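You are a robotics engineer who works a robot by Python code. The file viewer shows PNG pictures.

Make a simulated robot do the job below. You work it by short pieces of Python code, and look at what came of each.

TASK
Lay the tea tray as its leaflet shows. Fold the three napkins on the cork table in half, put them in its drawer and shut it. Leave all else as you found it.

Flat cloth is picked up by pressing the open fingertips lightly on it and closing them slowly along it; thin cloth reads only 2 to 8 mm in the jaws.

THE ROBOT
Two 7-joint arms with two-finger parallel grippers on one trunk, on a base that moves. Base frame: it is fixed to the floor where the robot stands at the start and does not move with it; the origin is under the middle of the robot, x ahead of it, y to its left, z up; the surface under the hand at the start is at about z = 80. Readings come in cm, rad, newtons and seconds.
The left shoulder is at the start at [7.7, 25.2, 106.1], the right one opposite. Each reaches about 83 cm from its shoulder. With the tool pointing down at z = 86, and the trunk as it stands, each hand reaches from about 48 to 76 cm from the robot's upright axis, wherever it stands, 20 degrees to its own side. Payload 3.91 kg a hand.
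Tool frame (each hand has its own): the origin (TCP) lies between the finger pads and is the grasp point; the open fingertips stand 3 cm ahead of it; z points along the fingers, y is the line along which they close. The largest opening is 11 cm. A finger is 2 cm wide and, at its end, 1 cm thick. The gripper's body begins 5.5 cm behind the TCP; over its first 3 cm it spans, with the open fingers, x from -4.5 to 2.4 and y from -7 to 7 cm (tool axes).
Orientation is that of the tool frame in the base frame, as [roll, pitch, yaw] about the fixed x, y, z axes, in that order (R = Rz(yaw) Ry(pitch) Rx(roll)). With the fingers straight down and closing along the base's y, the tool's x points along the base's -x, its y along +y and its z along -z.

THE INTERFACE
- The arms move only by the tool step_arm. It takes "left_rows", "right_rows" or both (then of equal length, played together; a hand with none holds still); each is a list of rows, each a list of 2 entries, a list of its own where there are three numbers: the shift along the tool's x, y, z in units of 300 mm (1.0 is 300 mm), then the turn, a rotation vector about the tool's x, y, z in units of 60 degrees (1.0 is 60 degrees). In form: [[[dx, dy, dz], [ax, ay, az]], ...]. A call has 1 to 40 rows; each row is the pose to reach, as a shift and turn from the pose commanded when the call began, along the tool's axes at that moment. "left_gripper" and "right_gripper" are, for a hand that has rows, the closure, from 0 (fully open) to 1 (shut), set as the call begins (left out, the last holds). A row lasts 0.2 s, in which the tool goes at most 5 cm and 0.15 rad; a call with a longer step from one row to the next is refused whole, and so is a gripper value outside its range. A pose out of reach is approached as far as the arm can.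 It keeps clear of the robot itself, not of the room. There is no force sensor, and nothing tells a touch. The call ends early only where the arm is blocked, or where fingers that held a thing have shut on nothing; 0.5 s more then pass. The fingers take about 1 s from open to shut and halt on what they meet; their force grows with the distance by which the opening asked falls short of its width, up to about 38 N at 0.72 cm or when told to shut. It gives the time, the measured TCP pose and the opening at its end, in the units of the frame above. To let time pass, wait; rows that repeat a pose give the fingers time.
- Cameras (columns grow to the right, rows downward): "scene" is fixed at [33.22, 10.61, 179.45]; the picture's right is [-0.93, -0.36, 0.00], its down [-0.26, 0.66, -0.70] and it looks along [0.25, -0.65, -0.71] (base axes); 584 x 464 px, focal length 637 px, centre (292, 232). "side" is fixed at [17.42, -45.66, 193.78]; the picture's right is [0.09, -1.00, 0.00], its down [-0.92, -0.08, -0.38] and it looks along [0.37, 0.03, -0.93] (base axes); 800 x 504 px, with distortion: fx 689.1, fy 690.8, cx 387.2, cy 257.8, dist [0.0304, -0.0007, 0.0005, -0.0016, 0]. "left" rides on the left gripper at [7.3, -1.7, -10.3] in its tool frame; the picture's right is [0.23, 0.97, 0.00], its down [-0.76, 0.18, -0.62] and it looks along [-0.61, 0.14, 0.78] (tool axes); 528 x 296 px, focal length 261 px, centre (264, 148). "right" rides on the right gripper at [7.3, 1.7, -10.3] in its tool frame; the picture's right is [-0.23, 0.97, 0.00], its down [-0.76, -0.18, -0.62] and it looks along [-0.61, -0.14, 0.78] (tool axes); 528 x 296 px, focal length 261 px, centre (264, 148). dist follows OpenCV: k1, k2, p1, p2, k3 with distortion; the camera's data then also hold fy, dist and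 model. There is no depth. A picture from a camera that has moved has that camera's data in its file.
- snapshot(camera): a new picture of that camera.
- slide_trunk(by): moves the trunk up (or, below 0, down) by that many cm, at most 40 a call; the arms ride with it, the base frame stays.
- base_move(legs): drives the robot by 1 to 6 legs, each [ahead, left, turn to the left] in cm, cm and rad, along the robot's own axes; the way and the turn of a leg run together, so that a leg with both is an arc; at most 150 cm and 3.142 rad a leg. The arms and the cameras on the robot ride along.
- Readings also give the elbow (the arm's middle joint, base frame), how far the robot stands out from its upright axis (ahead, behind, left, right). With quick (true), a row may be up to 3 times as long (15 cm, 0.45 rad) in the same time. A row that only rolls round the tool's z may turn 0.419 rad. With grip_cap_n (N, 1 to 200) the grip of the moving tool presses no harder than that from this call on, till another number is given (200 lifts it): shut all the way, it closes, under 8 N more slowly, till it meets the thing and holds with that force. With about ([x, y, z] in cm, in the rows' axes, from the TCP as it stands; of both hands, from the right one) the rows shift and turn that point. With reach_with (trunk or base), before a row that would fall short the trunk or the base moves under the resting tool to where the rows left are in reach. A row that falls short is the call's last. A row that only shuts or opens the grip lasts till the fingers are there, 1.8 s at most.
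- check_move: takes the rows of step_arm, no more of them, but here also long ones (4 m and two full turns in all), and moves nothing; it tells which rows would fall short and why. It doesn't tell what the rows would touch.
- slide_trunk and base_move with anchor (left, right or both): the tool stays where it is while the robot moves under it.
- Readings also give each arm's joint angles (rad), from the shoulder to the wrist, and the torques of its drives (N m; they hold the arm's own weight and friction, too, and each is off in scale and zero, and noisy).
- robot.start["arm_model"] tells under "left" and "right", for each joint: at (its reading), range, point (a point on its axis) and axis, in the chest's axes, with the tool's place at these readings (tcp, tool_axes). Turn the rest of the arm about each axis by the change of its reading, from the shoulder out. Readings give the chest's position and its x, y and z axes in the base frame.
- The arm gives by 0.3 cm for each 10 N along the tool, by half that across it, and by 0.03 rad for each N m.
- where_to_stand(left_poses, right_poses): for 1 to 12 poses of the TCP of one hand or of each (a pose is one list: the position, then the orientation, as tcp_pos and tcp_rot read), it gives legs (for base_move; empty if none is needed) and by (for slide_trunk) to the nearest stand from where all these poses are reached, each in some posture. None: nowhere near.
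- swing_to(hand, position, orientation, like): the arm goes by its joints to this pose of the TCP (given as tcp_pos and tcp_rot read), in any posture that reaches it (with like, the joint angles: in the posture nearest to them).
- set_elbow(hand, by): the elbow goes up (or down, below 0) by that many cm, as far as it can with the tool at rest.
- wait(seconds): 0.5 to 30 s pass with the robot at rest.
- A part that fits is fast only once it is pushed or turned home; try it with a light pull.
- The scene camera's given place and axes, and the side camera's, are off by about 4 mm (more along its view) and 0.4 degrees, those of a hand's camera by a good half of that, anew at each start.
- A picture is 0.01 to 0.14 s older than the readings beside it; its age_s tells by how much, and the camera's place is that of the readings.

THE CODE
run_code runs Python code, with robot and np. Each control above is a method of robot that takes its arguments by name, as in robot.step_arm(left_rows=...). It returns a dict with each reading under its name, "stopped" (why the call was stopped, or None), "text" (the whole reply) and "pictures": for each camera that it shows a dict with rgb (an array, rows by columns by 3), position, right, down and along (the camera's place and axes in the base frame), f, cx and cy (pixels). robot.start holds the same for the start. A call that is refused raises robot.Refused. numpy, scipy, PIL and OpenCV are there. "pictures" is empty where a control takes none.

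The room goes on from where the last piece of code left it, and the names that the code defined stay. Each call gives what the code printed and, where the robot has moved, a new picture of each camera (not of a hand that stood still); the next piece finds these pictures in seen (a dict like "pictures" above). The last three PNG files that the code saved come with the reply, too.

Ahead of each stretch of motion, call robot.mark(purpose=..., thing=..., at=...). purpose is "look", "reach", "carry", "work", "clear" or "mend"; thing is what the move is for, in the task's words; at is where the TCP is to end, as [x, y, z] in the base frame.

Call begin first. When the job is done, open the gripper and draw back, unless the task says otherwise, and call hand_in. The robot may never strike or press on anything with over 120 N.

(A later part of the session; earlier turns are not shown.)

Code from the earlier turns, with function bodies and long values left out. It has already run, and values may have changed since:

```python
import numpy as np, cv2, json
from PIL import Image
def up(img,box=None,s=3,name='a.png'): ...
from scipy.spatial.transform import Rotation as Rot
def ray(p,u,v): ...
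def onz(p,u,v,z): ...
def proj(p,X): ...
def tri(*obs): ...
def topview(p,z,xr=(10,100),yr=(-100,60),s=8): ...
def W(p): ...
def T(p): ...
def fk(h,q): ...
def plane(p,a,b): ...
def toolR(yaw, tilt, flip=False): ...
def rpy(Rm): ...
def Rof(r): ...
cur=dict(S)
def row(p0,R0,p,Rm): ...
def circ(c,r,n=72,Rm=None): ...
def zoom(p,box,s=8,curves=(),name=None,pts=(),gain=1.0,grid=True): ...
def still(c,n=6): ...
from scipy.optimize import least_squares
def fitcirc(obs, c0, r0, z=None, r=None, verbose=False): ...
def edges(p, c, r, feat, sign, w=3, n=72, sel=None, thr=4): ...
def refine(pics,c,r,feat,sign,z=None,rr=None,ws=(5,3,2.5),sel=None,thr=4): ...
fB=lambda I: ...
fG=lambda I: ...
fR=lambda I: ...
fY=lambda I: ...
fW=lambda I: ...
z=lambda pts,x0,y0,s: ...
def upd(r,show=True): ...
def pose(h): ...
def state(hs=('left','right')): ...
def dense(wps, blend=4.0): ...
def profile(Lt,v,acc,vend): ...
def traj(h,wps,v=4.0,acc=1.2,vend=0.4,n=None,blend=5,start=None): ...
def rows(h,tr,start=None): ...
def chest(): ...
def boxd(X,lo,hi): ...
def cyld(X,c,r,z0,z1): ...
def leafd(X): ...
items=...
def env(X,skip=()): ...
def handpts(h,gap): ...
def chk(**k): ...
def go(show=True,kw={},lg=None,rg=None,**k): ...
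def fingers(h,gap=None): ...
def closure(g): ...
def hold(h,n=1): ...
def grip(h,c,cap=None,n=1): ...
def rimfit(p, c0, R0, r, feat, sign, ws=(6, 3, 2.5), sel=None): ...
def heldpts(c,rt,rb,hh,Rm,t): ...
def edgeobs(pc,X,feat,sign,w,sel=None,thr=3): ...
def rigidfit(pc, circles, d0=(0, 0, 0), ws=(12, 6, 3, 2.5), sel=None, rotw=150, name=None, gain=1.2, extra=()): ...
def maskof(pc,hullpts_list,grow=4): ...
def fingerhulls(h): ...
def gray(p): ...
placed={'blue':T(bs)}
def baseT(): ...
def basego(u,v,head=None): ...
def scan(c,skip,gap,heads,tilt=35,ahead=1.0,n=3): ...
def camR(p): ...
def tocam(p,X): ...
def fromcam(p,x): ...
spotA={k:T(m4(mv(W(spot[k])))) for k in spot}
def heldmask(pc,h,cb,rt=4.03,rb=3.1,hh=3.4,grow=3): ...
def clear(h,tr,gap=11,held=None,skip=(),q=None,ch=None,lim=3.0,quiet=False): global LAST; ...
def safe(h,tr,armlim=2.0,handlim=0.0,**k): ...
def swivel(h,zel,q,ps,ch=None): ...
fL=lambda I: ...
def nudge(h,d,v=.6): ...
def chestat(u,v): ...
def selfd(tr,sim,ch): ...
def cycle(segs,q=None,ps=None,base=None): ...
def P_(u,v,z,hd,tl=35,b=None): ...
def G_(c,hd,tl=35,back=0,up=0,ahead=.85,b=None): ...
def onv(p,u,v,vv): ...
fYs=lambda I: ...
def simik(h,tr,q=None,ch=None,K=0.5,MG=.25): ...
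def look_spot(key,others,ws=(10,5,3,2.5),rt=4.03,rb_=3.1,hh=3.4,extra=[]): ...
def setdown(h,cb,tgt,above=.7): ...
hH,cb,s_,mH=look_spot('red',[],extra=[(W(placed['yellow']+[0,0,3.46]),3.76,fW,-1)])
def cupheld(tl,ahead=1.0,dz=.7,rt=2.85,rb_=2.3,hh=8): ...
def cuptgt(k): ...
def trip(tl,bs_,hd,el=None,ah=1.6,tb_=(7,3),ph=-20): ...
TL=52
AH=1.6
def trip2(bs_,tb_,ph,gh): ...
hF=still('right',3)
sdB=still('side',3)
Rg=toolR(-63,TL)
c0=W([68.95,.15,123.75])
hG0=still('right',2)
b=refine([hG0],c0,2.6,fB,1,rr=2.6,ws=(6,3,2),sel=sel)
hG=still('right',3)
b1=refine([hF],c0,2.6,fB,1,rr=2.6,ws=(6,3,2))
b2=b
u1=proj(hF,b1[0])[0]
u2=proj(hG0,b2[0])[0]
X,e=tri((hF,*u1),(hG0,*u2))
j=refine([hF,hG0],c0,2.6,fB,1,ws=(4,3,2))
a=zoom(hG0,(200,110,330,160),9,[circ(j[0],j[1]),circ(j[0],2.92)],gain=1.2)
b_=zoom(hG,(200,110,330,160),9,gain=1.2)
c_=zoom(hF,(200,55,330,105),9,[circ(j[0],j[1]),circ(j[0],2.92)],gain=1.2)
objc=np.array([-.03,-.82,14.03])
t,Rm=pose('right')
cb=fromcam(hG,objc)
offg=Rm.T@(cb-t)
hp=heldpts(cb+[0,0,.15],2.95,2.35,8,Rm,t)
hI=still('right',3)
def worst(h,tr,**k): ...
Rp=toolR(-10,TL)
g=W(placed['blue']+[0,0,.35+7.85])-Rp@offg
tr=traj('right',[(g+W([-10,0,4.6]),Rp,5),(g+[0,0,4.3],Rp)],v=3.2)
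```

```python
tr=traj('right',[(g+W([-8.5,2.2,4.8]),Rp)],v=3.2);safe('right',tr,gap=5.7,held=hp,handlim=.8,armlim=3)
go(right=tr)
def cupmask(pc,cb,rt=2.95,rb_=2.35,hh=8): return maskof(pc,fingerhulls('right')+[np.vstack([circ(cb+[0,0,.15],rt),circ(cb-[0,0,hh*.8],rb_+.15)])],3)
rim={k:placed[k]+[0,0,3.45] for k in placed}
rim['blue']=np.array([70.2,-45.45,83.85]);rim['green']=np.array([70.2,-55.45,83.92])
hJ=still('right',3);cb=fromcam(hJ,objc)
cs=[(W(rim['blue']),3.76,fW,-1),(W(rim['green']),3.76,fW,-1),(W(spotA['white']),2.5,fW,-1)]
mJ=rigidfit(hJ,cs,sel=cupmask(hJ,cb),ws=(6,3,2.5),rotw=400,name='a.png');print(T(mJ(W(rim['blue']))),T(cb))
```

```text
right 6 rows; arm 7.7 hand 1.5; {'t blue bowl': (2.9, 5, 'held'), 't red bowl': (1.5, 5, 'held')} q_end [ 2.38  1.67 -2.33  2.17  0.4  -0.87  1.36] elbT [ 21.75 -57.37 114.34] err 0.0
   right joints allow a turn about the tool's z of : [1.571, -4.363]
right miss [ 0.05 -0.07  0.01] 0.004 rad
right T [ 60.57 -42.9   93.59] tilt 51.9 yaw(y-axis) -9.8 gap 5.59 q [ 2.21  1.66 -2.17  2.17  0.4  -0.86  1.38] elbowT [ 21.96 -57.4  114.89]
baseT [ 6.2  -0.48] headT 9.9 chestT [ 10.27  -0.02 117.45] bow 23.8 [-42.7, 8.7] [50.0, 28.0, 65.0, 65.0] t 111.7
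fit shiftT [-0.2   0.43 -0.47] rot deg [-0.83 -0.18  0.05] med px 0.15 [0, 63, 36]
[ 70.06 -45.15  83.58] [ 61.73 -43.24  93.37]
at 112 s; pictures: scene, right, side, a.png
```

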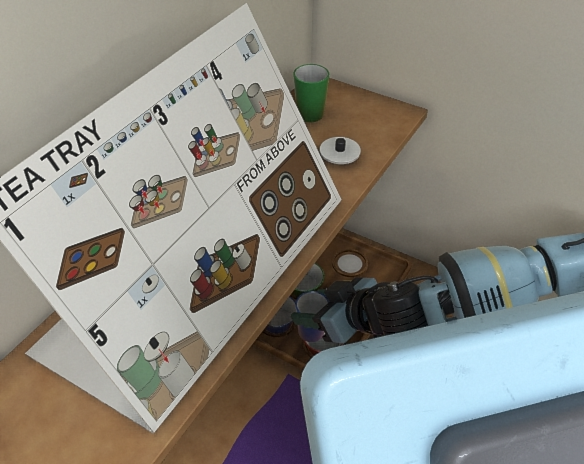

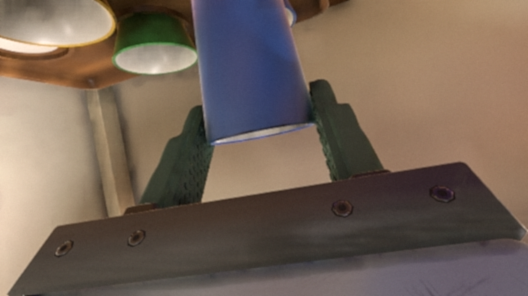

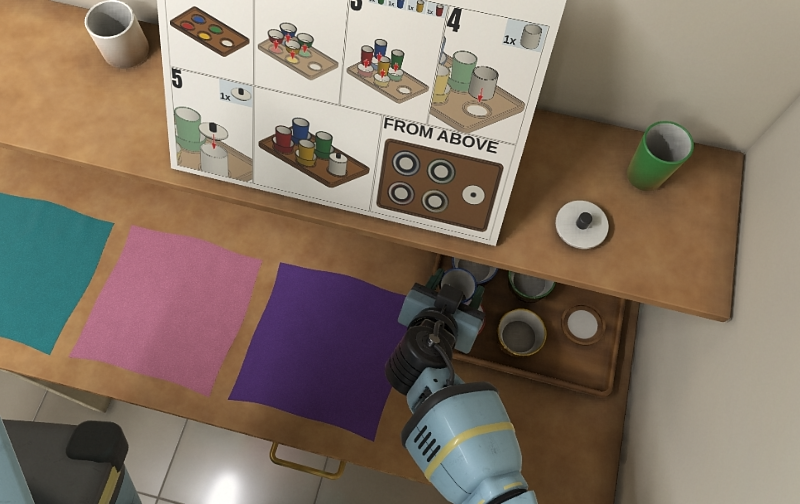

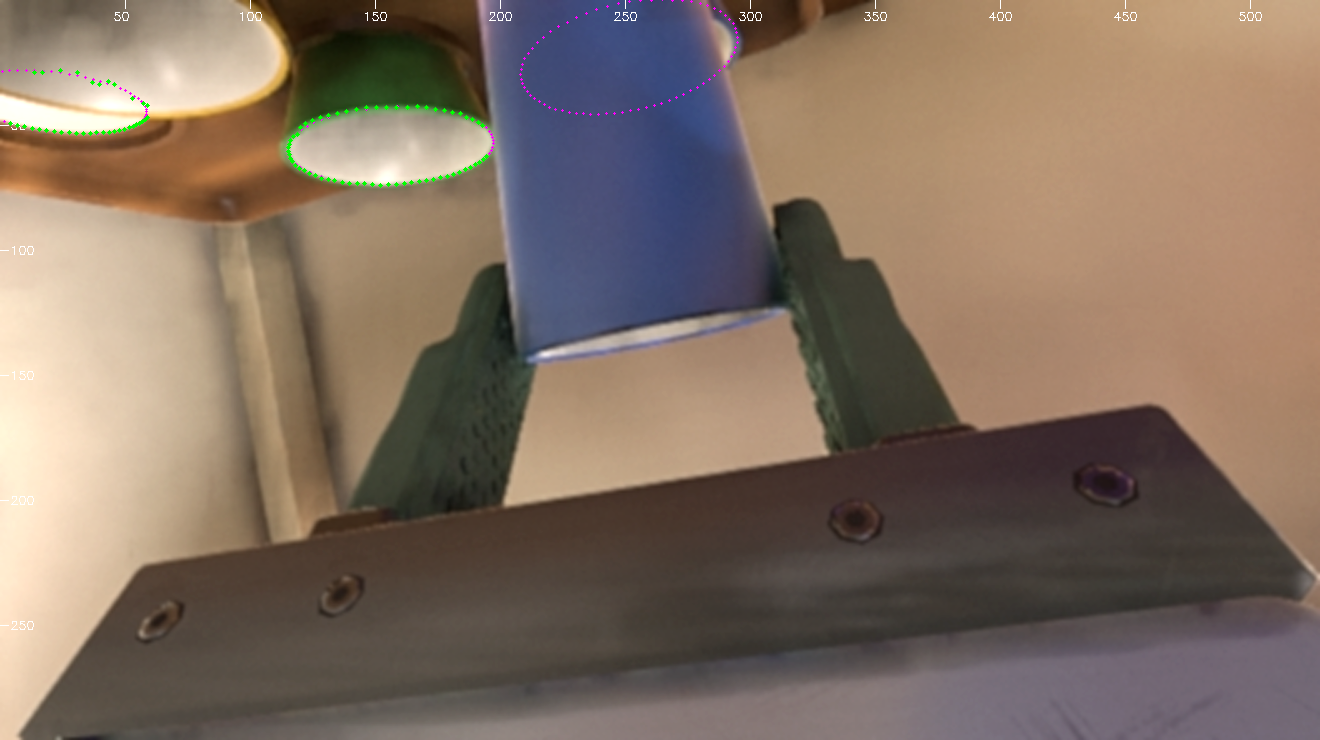

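```python
def rigidfit(pc,circles,d0=(0,0,0),ws=(12,6,3,2.5),sel=None,rotw=150,name=None,gain=1.2,extra=()):
    x=np.r_[np.array(d0,float),0,0,0];o=np.array(pc['position'])
    mv=lambda X,x:(X+x[:3]-o)@Rot.from_rotvec(x[3:]).as_matrix().T+o
    for w in ws:
        obs=[(circ(c[0],c[1]),edgeobs(pc,mv(circ(c[0],c[1]),x),c[2],c[3],w,(lambda X,uv,c=c:(sel is None or sel(X,uv)) and (len(c)<5 or c[4](X,uv))))) for c in circles]
        def F(x):
            out=[]
            for X,ob in obs:
                if ob: U=proj(pc,mv(X,x));out+=[(U[i]-u)@n for i,u,n in ob]
            return np.r_[out,x[3:]*rotw]
        s=least_squares(F,x,loss='soft_l1',f_scale=.4,x_scale=[1,1,1,.05,.05,.05]);x=s.x
    print('fit shiftT',T(x[:3]),'rot deg',np.degrees(x[3:]),'med px %.2f'%np.median(np.abs(s.fun)),[len(ob) for _,ob in obs])
    if name:
        im=zoom(pc,(0,0,528,296),2.5,[mv(circ(c[0],c[1]),x) for c in circles]+list(extra),gain=gain)
        for _,ob in obs:
            for i,u,n in ob: cv2.circle(im,(int(u[0]*2.5),int(u[1]*2.5)),2,(0,255,0),-1)
        Image.fromarray(im).save(name)
    return lambda X:mv(np.array(X,float),x)
def bowlhull(k): return np.vstack([circ(W(rim[k])+[0,0,.15],4.05),circ(W(rim[k])-[0,0,3.3],3.1)])
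rim['yellow']=np.array([60.15,-55.55,83.9]);rim['red']=np.array([60.17,-45.5,83.85])
selm=maskof(hJ,fingerhulls('right')+[np.vstack([circ(cb+[0,0,.15],2.95),circ(cb-[0,0,6.4],2.5)])],1)
cs=[(W(rim['blue']),3.76,fW,-1),(W(rim['green']),3.76,fW,-1),(W(rim['yellow']),3.76,fW,-1),(W(spotA['white']),2.5,fW,-1,maskof(hJ,[bowlhull('yellow')],4))]
mJ=rigidfit(hJ,cs,sel=selm,ws=(6,3,2.5),rotw=400,name='a.png');print(T(mJ(W(rim['blue']))),T(cb))
# inner floor of the red bowl as seen while held
cbr=fromcam(hH,np.array([-.2,-1.43,13.96]))
for zz in(2.9,3.0,3.1,3.2):
    print(zz,[round(float(np.linalg.norm(onz(hH,u,v,cbr[2]-zz)[:2]-cbr[:2])),2) for u,v in[(245,98),(228,95.5),(280,88)]])
sdT=sdB;print(fitcirc([(sdT,np.array([(502,333),(506,324),(519,320),(532,326),(535.5,337),(530,348),(518,351.5),(506,345)]))],W([60.7,-55.7,80.9]),2.6,z=80.9))
zoom(sdT,(485,300,555,365),14,name='b.png',gain=1.3);
```

```text
fit shiftT [-0.28  0.04 -0.34] rot deg [-0.55  0.02  0.71] med px 0.27 [3, 72, 34, 12]
[ 70.01 -45.25  83.6 ] [ 61.73 -43.24  93.37]
2.9 [2.76, 2.71, 2.49]
3.0 [2.94, 2.86, 2.64]
3.1 [3.12, 3.01, 2.8]
3.2 [3.31, 3.17, 2.96]
(array([ 51.  , -64.98,  80.9 ]), np.float64(2.813282551429981), 0.04693298784393132)
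at 112 s; pictures: a.png, b.png
```

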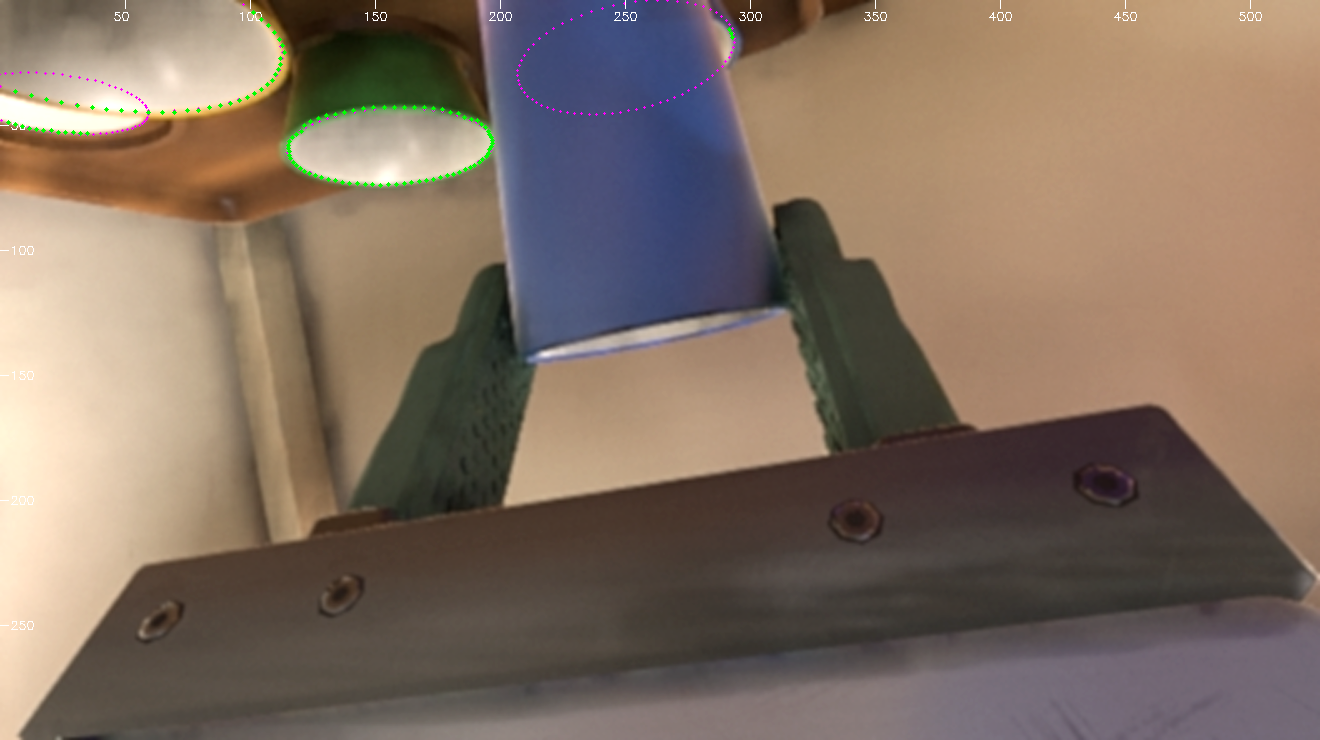

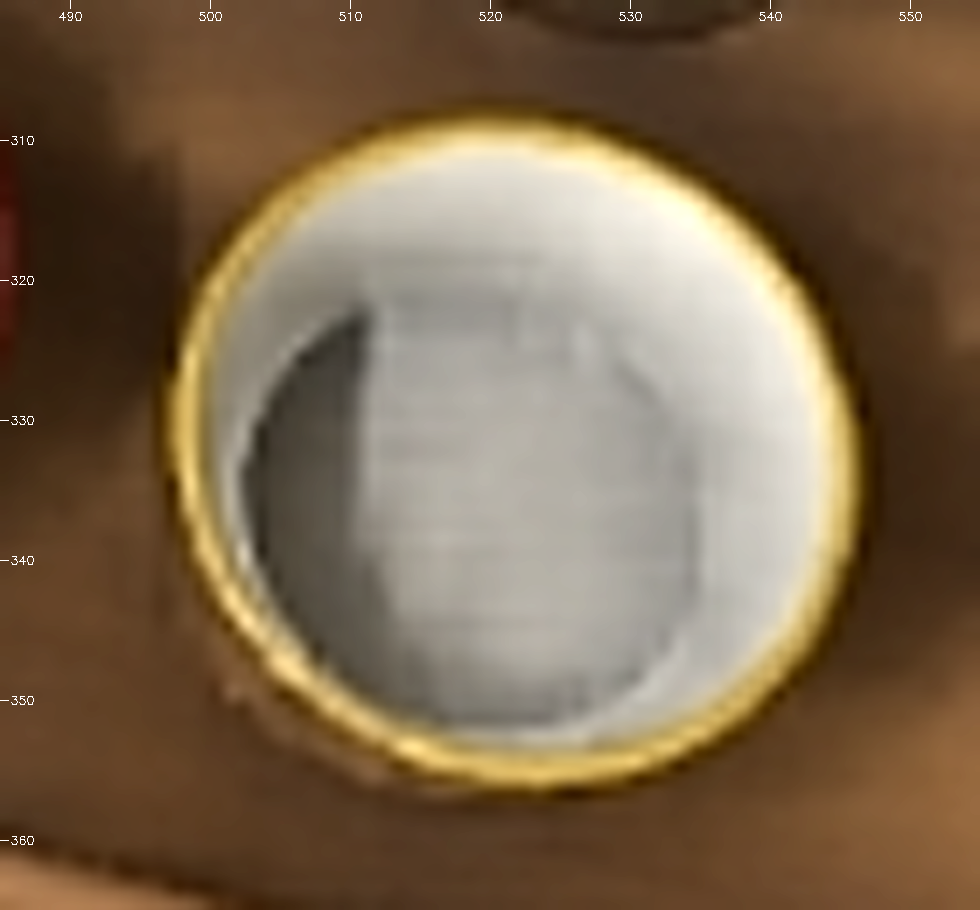

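```python
rb_=mJ(W(rim['blue']));tgt=rb_+[0,0,5.05];t,Rm=pose('right');g=t+tgt-cb
tr=traj('right',[(g+[0,0,4.5],Rm,1.8),(g+[0,0,.9],Rm)],v=2.2)
its=dict(items);safe('right',tr,gap=5.7,held=hp,handlim=.6,armlim=3,skip=('t blue bowl','table'))
go(right=tr)
hK=still('right',3);cb=fromcam(hK,objc)
selm=maskof(hK,fingerhulls('right')+[np.vstack([circ(cb+[0,0,.15],2.95),circ(cb-[0,0,7.9],2.4)])],2)
cs=[(mJ(W(rim['blue'])),3.76,fW,-1),(mJ(W(rim['green'])),3.76,fW,-1)]
mK=rigidfit(hK,cs,sel=selm,ws=(5,3,2.5),rotw=400,name='a.png',extra=[circ(cb,2.95),circ(cb-[0,0,4],2.65),circ(cb-[0,0,8],2.33)]);rb2=mK(rb_);print('cup-rim',T(cb-rb2))
```

```text
right 7 rows; arm 4.5 hand 1.4; {'trayrim': (2.7, 5, 'held'), 't red bowl': (1.4, 1, 'held')} q_end [ 2.12  1.4  -2.2   1.8   0.38 -0.66  1.53] elbT [ 30.01 -55.03 116.02] err 0.0
   right joints allow a turn about the tool's z of : [1.571, -4.538]
right miss [-0.01  0.01  0.01] 0.002 rad
right T [ 68.85 -44.9   89.77] tilt 51.8 yaw(y-axis) -9.8 gap 5.59 q [ 2.08  1.4  -2.14  1.8   0.39 -0.67  1.5 ] elbowT [ 29.9  -55.05 115.8 ]
baseT [ 6.2  -0.48] headT 9.9 chestT [ 10.28  -0.03 117.45] bow 23.8 [-42.7, 8.7] [58.0, 28.0, 65.0, 64.0] t 113.5
fit shiftT [-0.09 -0.    0.03] rot deg [-0.01  0.27 -0.03] med px 0.37 [9, 59]
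cup-rim [0.15 0.03 5.97]
at 113 s; pictures: scene, right, side, a.png
```

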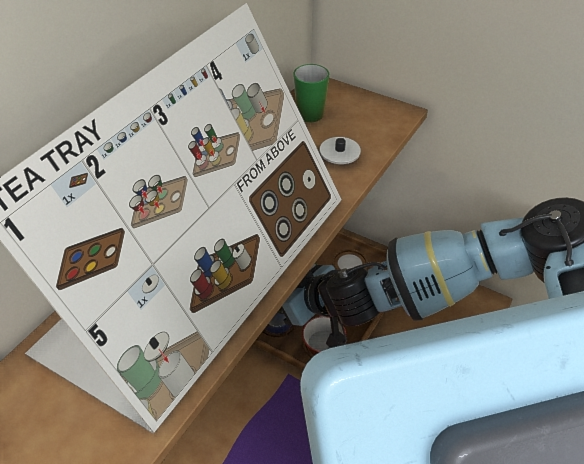

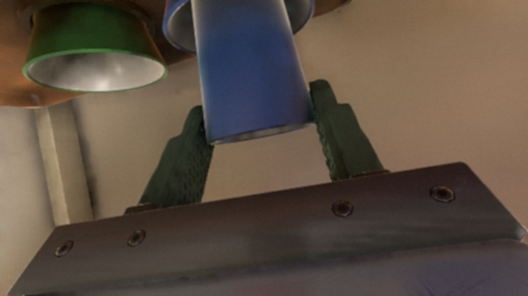

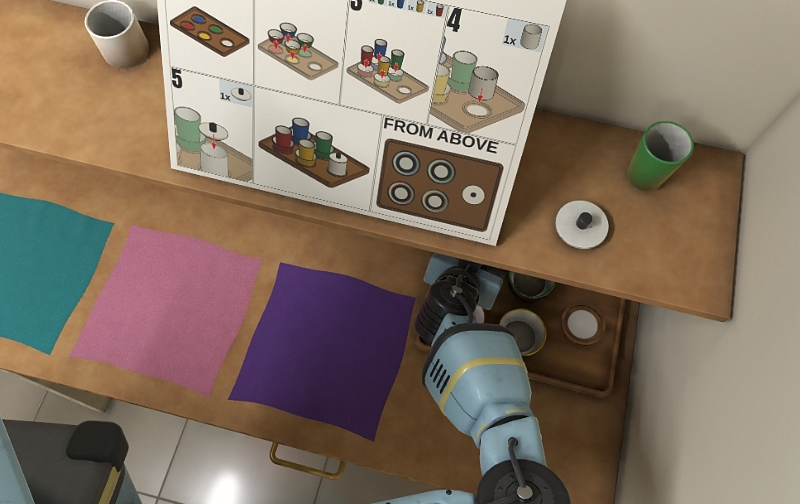

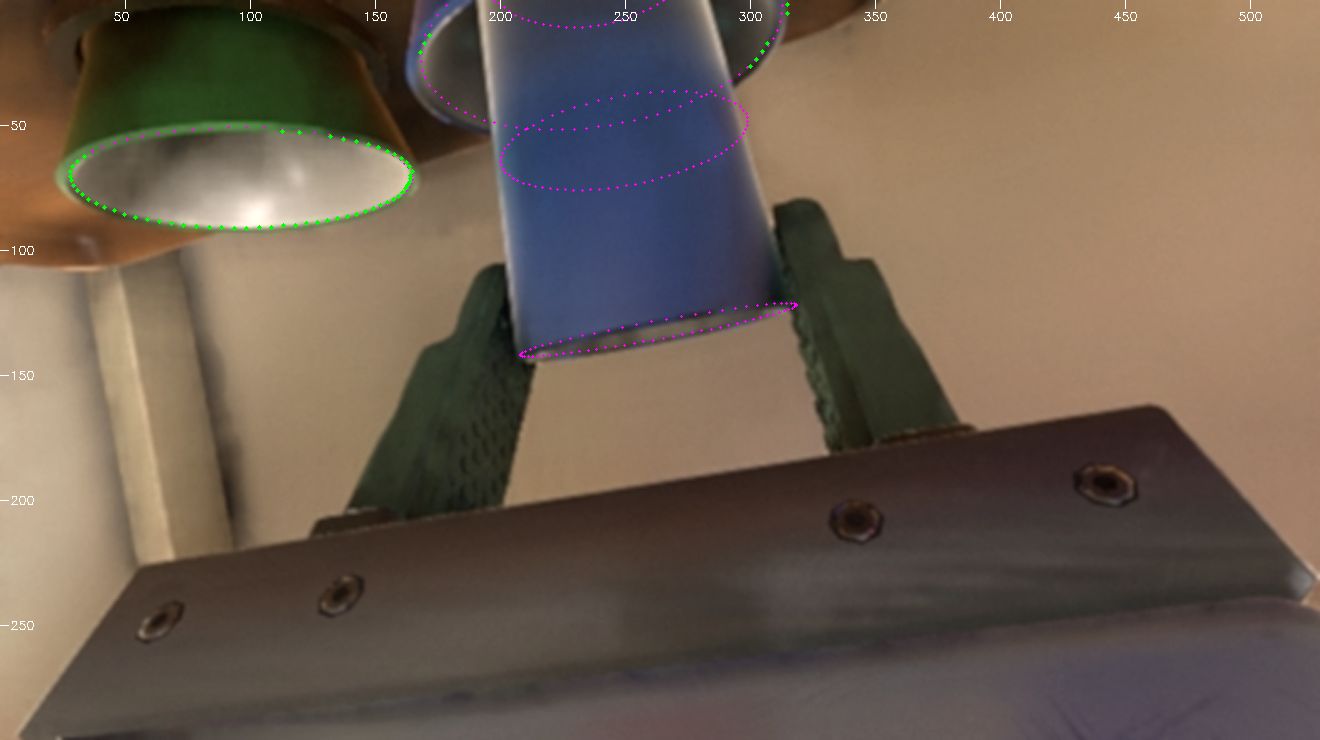

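```python
nudge('right',W([-.12,.06,-.95]))
hD=still('right',2);tq=cur['right_joint torques'];p_before=pose('right')[0]
robot.mark(purpose='clear',thing='blue cup',at=list(W([62,-45,94])))
grip('right',closure(7.4))
hE=still('right',2);print('shift on release',cv2.phaseCorrelate(gray(hD)[105:160,215:305],gray(hE)[105:160,215:305])[0],'tcp',T(pose('right')[0]-p_before))
Image.fromarray(np.hstack([zoom(hD,(160,0,330,160),4.5,gain=1.5),zoom(hE,(160,0,330,160),4.5,gain=1.5)])).save('a.png')
```

```text
right joints allow a turn about the tool's z of : [1.571, -4.712]
right miss [0.01 0.02 0.09] 0.002 rad
gap 7.39 None
shift on release (0.2141618420103697, 0.34454676737018275) tcp [-0.07 -0.06 -0.11]
at 115 s; pictures: scene, right, side, a.png
```

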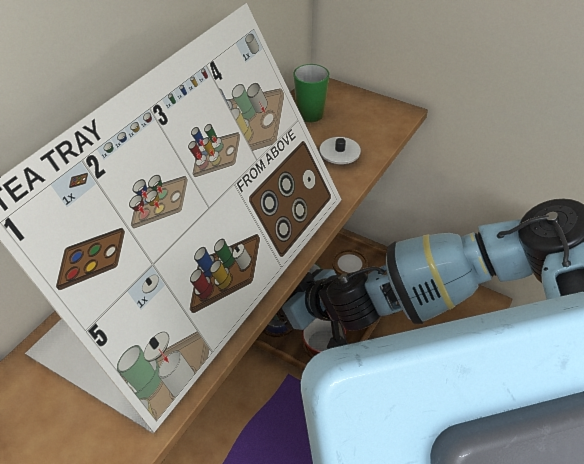

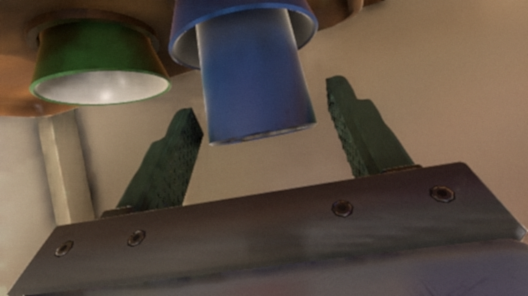

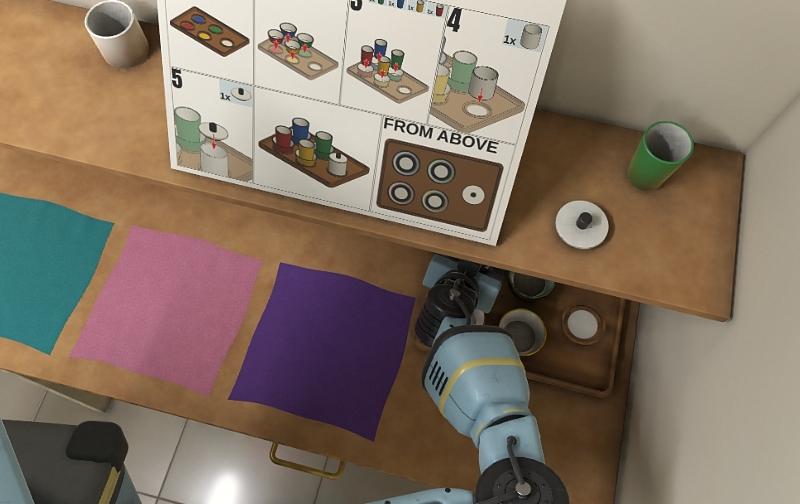

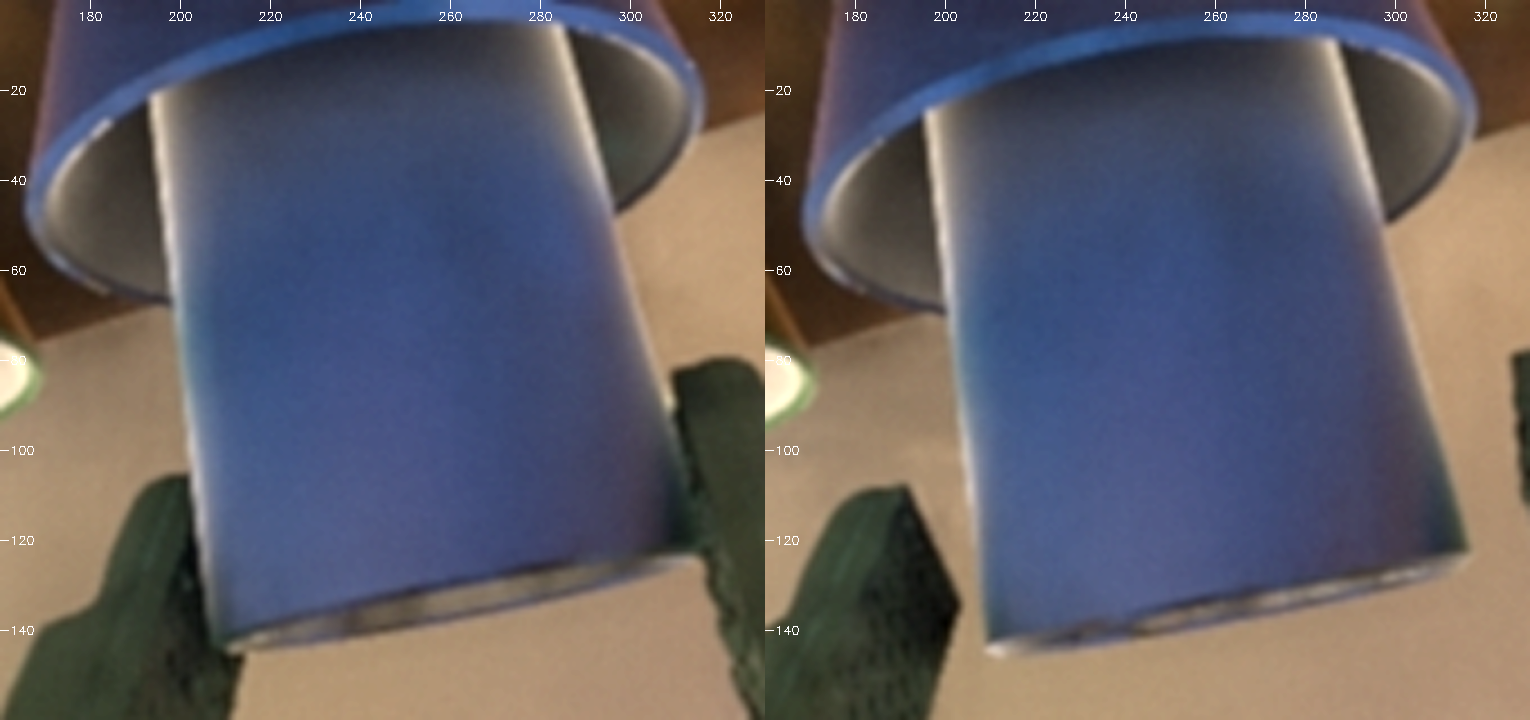

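```python
items['t blue cup']=(T(rb2)[:2],2.95,80.9,88.9)
t,Rm=pose('right');gc=[73.9,-63.25,123.0]
tr=traj('right',[(t-Rm[:,2]*6.5,Rm,3),P_(50.5,-52,97,-10,TL,b=6),P_(50.5,-57,123,-10,TL,b=8),G_(gc,-12,TL,back=6.5,ahead=AH)],v=4.2)
worst('right',tr,gap=7.4);safe('right',tr,gap=7.4,handlim=.5,armlim=3)
robot.mark(purpose='reach',thing='green cup',at=list(G_(gc,-12,TL,ahead=AH)[0]))
go(right=tr)
hF=still('right',3)
a=refine([hF],W([*gc[:2],123.7]),2.6,fG,1,rr=2.6,ws=(8,3,2));print('G',T(a[0]),a[2:])
b=refine([hF],a[0],2.56,fW,-1,rr=2.56,ws=(3,2));print('W',T(b[0]),b[2:])
zoom(hF,(200,20,330,120),9,[circ(a[0],2.6),circ(a[0],2.95)],name='a.png')
zoom(still('scene',3),(240,250,400,380),8,name='b.png',gain=1.5);
```

```text
0.7 0.215 arm 5.8 [ 1.97  1.36 -0.72  1.26  1.13 -1.45  0.11] [ 30.72 -54.64 118.75]
    0.3 0.5 arm 5.8 [ 1.92  1.34 -0.65  1.26  1.1  -1.47  0.1 ] [ 31.04 -54.5  118.44]
    0.15 0.8 arm 5.9 [ 1.82  1.3  -0.48  1.26  1.04 -1.51  0.07] [ 32.02 -54.04 117.56]
right 19 rows; arm 5.8 hand 0.6; {'t blue bowl': (2.8, 0, 'finger'), 't blue cup': (0.6, 0, 'finger')} q_end [ 1.97  1.36 -0.72  1.26  1.13 -1.45  0.11] elbT [ 30.72 -54.64 118.75] err 0.0
   right joints allow a turn about the tool's z of : [2.967, -3.142]
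right miss [-0.09  0.05 -0.02] 0.003 rad
right T [ 67.56 -61.88 127.97] tilt 52.1 yaw(y-axis) -12.0 gap 7.39 q [ 1.93  1.35 -0.67  1.27  1.11 -1.46  0.11] elbowT [ 30.84 -54.59 118.51]
baseT [ 6.2  -0.48] headT 9.9 chestT [ 10.27  -0.02 117.46] bow 23.8 [-42.7, 8.7] [54.0, 28.0, 65.0, 76.0] t 118.8
G [ 74.63 -63.06 123.67] (0.0288985893363295, [72])
W [ 74.23 -62.97 123.8 ] (0.024853136383134907, [63])
at 119 s; pictures: scene, right, side, a.png, b.png
```

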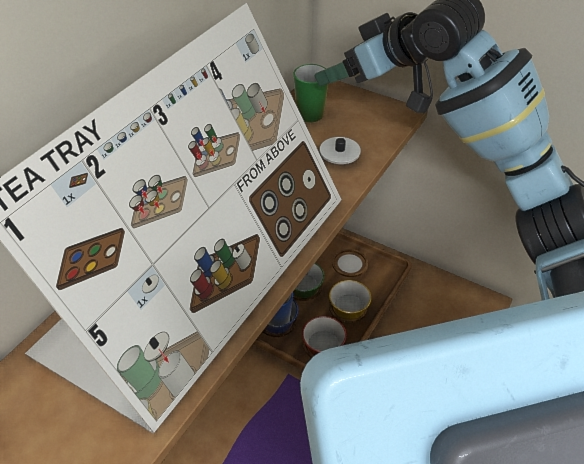

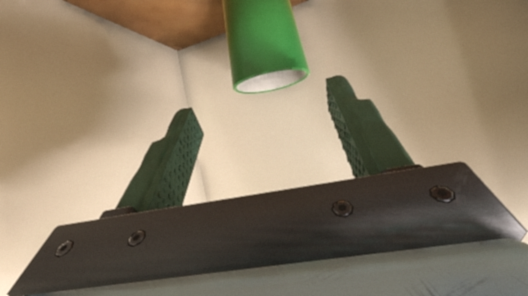

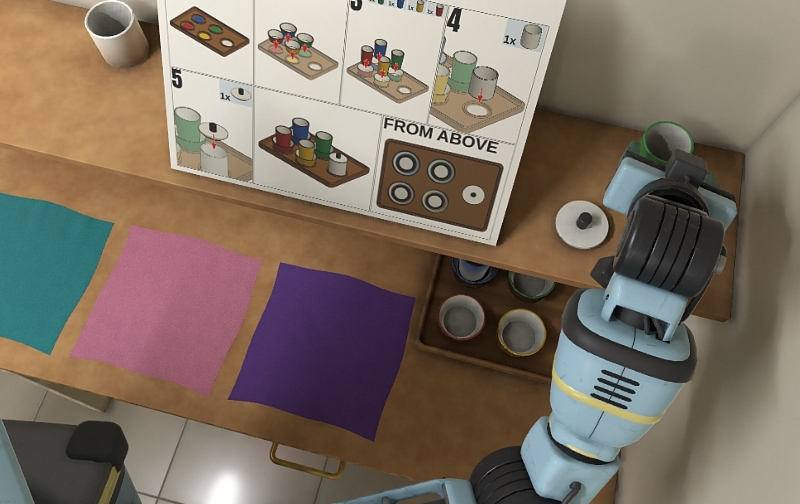

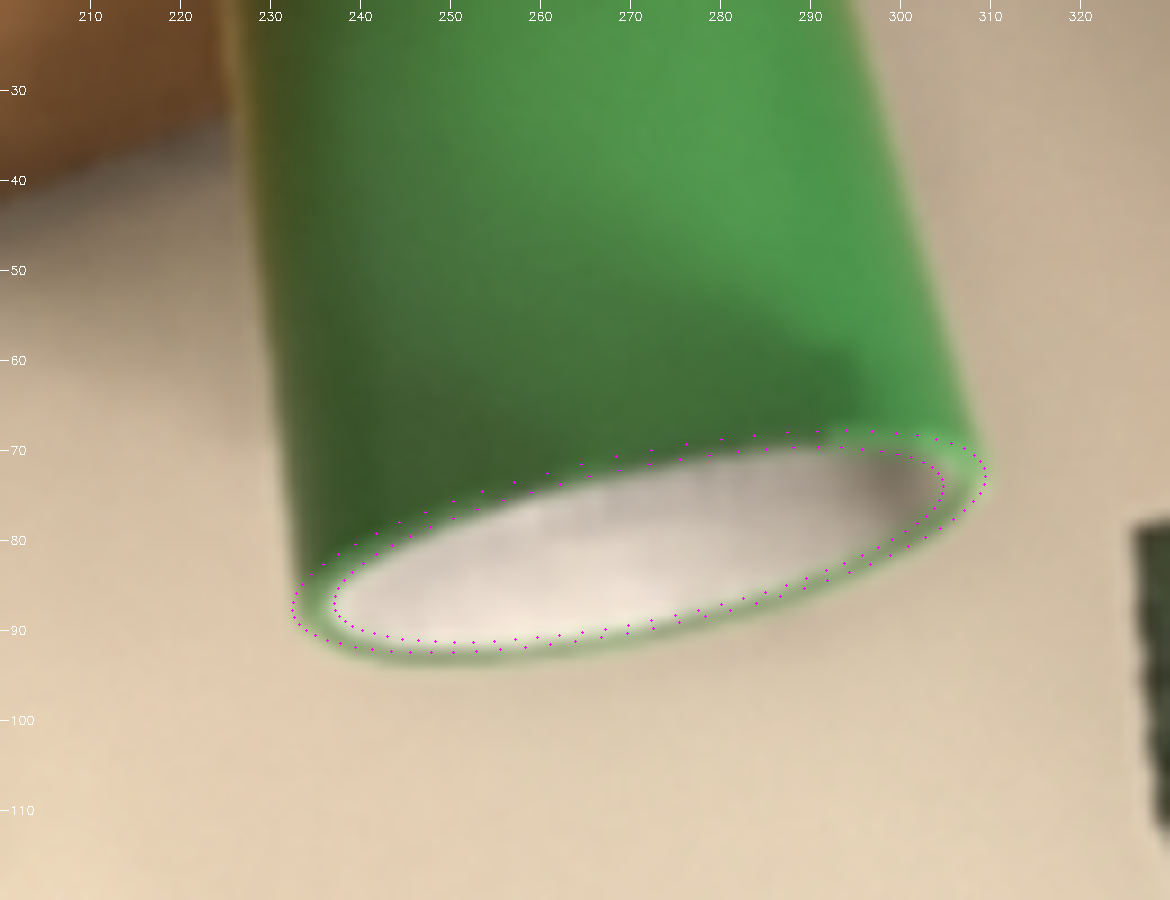

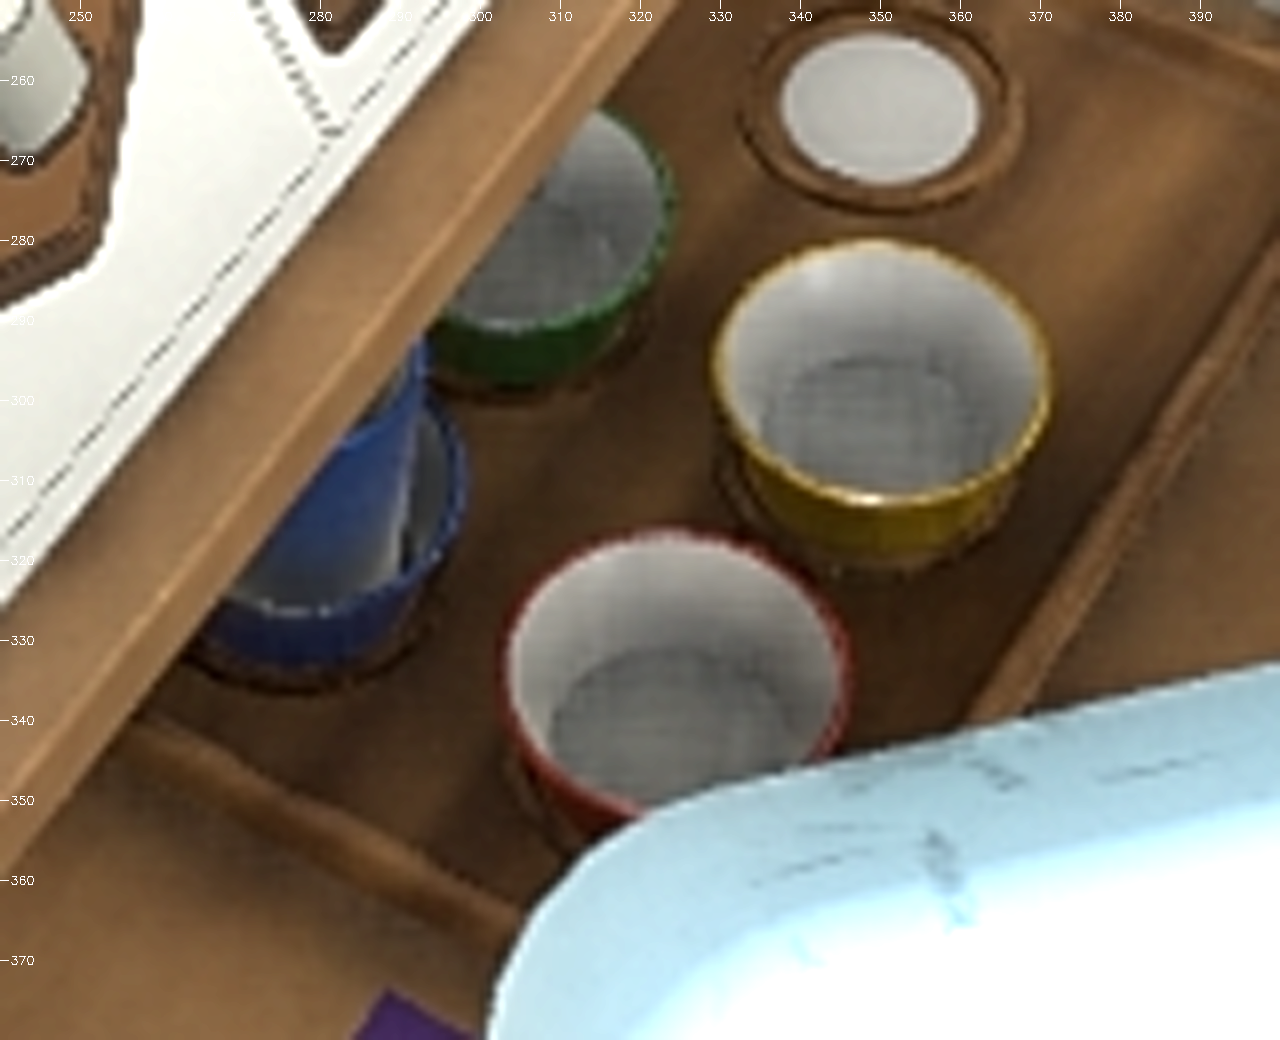

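```python
def grabcup(name,c0,hd,tl,feat,gap=7.4,r=2.58,ah=AH,dz=.7,rt=2.95,hh=8.05,rb_=2.35):
    global objc,offg,hp,hG,hG0,Rg
    Rg=toolR(hd,tl);g=c0-[0,0,dz]-Rg@np.array([0,-.2,ah]);items[name]=(T(c0)[:2],rt-.05,c0[2]-hh,c0[2]+.1)
    tr=traj('right',[(g-Rg[:,2]*3.5,Rg),(g,Rg)],v=2.0);safe('right',tr,gap=gap,handlim=.3)
    go(right=tr,show=False)
    hG0=still('right',2);sel=maskof(hG0,fingerhulls('right'),2)
    j=refine([hF,hG0],c0,r,feat[0],feat[1],ws=(6,3,2));t,Rm=pose('right');print('joint',T(j[0]),j[1:],'tool',Rm.T@(j[0]-t))
    if abs((Rm.T@(j[0]-t))[1]+.2)>.5: raise RuntimeError('off centre')
    grip('right',1.0,cap=15);hG=still('right',3);t,Rm=pose('right')
    sh=cv2.phaseCorrelate(gray(hG0)[95:160,222:300],gray(hG)[95:160,222:300])[0];print('px shift on closing',np.round(sh,1))
    o=Rm.T@(fromcam(hG,tocam(hG0,j[0]))-t);o[1]=-.22;cb=t+Rm@o;objc=tocam(hG,cb);offg=o;hp=heldpts(cb+[0,0,.15],rt,rb_,hh+.1,Rm,t);del items[name];print('objc',objc,'offg',offg)
    zoom(hG,(170,0,360,160),6,[circ(cb,j[1]),circ(cb,rt),circ(cb-[0,0,4],(rt+rb_)/2)],name='a.png',gain=1.2)
grabcup('green cup',W([74.1,-62.97,123.8]),-12,TL,(fG,1))
```

```text
right 5 rows; arm 5.4 hand 0.6; {'green cup': (0.6, 2, 'finger')} q_end [ 1.9   1.25 -0.7   1.1   1.07 -1.33  0.04] elbT [ 34.   -52.89 117.85] err 0.0
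   right joints allow a turn about the tool's z of : [2.967, -2.967]
right miss [-0.04  0.01  0.01] 0.003 rad
joint [ 74.2  -62.97 123.78] (np.float64(2.511281720923716), 0.029915580934099816, [69, 45]) tool [-0.61 -0.18  1.31]
gap 5.62 None
px shift on closing [ 0.  -0.3]
objc [-0.1  -0.91 14.22] offg [-0.61 -0.22  1.3 ]
at 122 s; pictures: scene, right, side, a.png
```

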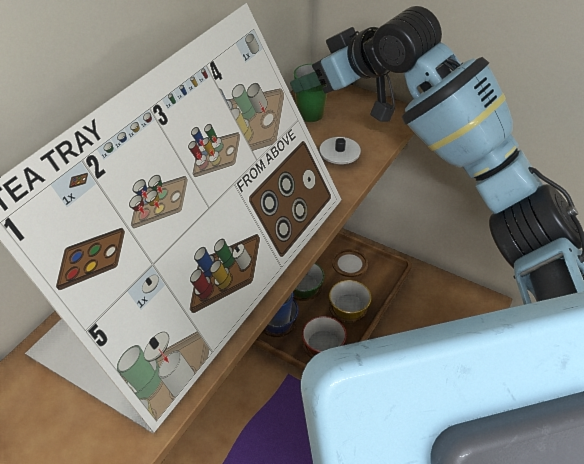

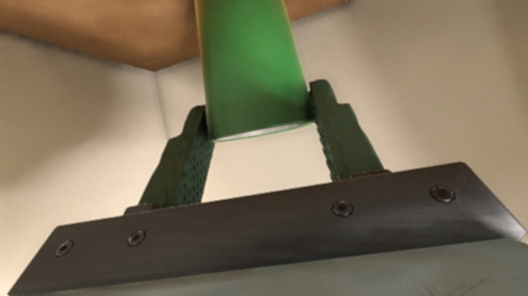

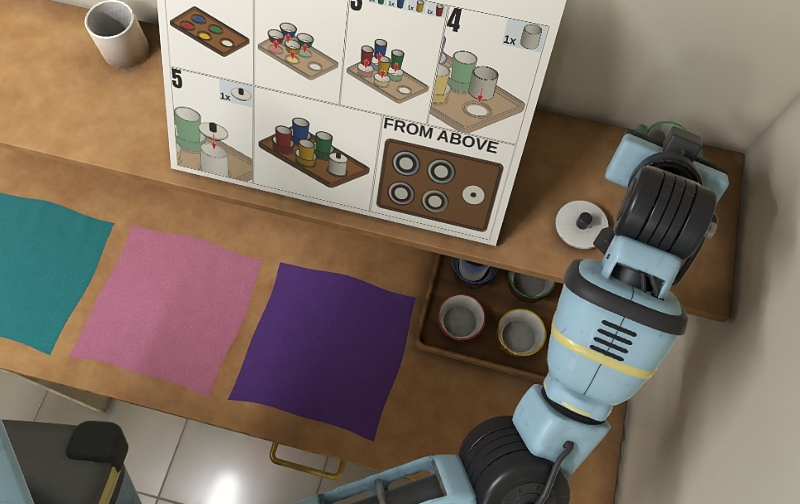

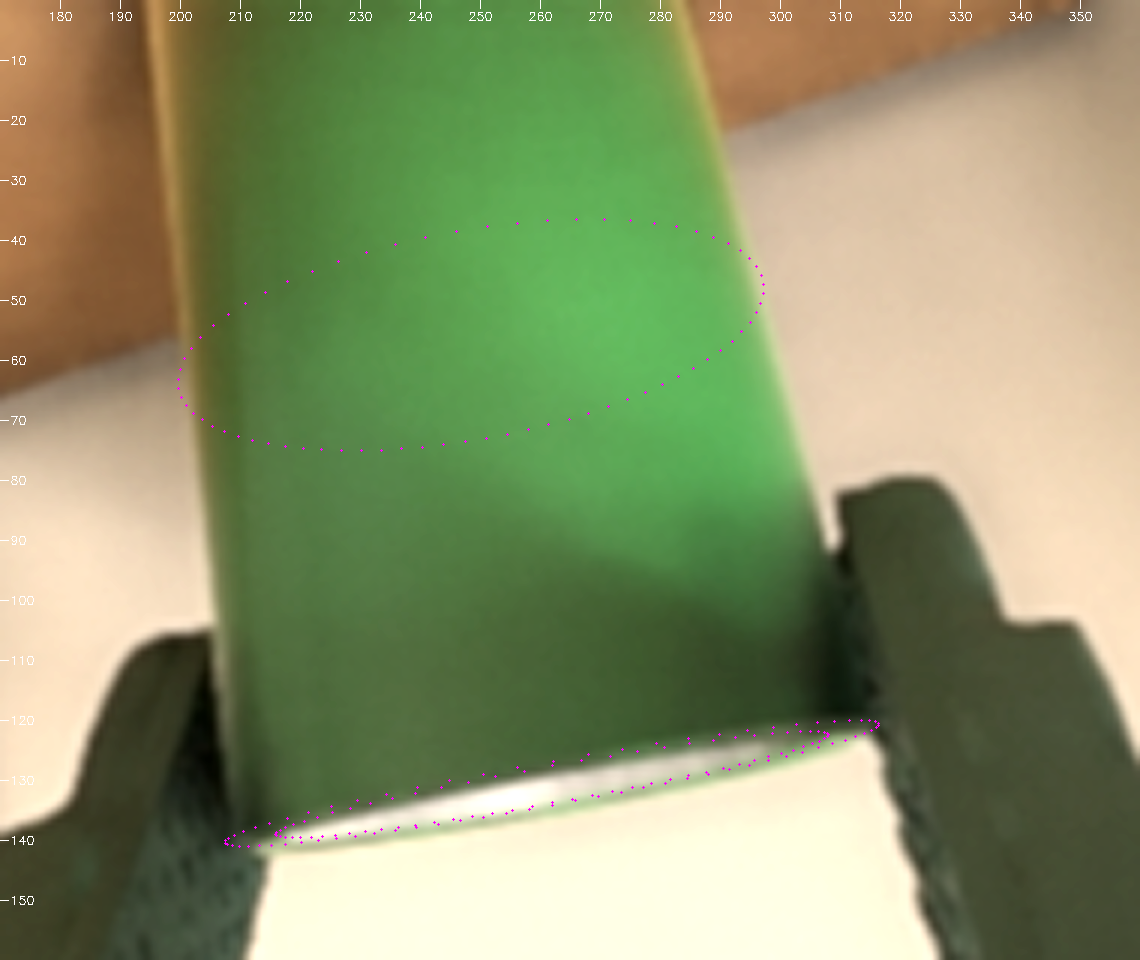

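```python
objc=objc*14.3/14.22;t,Rm=pose('right');offg=Rm.T@(fromcam(hG,objc)-t)
Rp=toolR(-10,TL);rg_=W([69.97,-55.25,83.72]);g=rg_+[0,0,5.1]-Rp@offg
tr=traj('right',[(t+W([-.3,-.2,2.4]),Rg,1.8),P_(50.5,-62.5,126.5,-10,TL,b=4),P_(50.5,-58,95,-10,TL,b=6),(g+W([-9,0,4.6]),Rp,3),(g+[0,0,4.4],Rp,1.8),(g+[0,0,1.3],Rp)],v=3.8)
w=worst('right',tr,gap=5.7,held=hp);clear('right',tr[:-3],gap=5.7,held=hp)
assert w>3 and LAST['hand']>.4
safe('right',tr,gap=5.7,held=hp,handlim=.4,armlim=3,skip=('t green bowl','table'))
robot.mark(purpose='carry',thing='green cup',at=list(g))
go(right=tr)
def lookcup(key,rc,others,ws=(8,4,2.5),rt=2.92):
    pc=still('right',3);cb=fromcam(pc,objc)
    selm=maskof(pc,fingerhulls('right')+[np.vstack([circ(cb+[0,0,.15],rt),circ(cb-[0,0,7.9],2.35)])],2)
    d=rc-W(rim[key]);cs=[(rc,3.76,fW,-1)]+[(c[0]+d,*c[1:]) for c in others]
    m=rigidfit(pc,cs,sel=selm,ws=ws,rotw=400,name='a.png',extra=[circ(cb,rt),circ(cb-[0,0,4],2.62)],gain=1.5);r2=m(rc);print('cup-rim',T(cb-r2),'rim',T(r2));return pc,cb,r2
hK,cb,r2=lookcup('green',rg_,[(W(spotA['white']),2.5,fW,-1)])
```

```text
0.7 0.215 arm 5.8 [ 2.12  1.52 -2.16  1.61  0.62 -0.42  1.18] [ 26.35 -56.41 115.59]
    0.3 0.5 arm 5.8 [ 2.05  1.52 -2.08  1.61  0.62 -0.43  1.17] [ 26.3  -56.42 115.47]
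    0.15 0.8 arm 5.8 [ 1.82  1.52 -1.85  1.61  0.63 -0.43  1.14] [ 26.15 -56.45 115.15]
right 20 rows; arm 5.8 hand 0.8; {'shelf': (0.8, 0, 'held'), 'lid': (1.5, 3, 'held'), 't green bowl': (1.3, 19, 'held'), 't yellow bowl': (1.3, 18, 'held')} q_end [ 2.18  1.62 -2.1   1.71  0.74 -0.52  0.99] elbT [ 23.23 -57.22 115.36] err 0.0
right 23 rows; arm 5.8 hand 0.8; {'shelf': (0.8, 0, 'held'), 'lid': (1.5, 3, 'held'), 't yellow bowl': (1.3, 18, 'held'), 't blue cup': (2.2, 22, 'finger')} q_end [ 2.12  1.52 -2.16  1.61  0.62 -0.42  1.18] elbT [ 26.35 -56.41 115.59] err 0.0
   right joints allow a turn about the tool's z of : [1.745, -4.189]
right miss [ 0.06 -0.08 -0.01] 0.006 rad
right T [ 68.61 -54.84  90.43] tilt 51.8 yaw(y-axis) -10.1 gap 5.62 q [ 2.07  1.52 -2.1   1.61  0.64 -0.43  1.15] elbowT [ 26.38 -56.44 115.39]
baseT [ 6.2  -0.48] headT 9.9 chestT [ 10.32  -0.   117.4 ] bow 23.9 [-42.7, 8.7] [56.0, 28.0, 65.0, 69.0] t 126.6
fit shiftT [-0.38 -0.11  0.17] rot deg [-0.02  0.01 -0.  ] med px 0.28 [18, 0]
cup-rim [0.43 0.03 6.23] rim [ 69.59 -55.36  83.89]
at 127 s; pictures: scene, right, side, a.png
```

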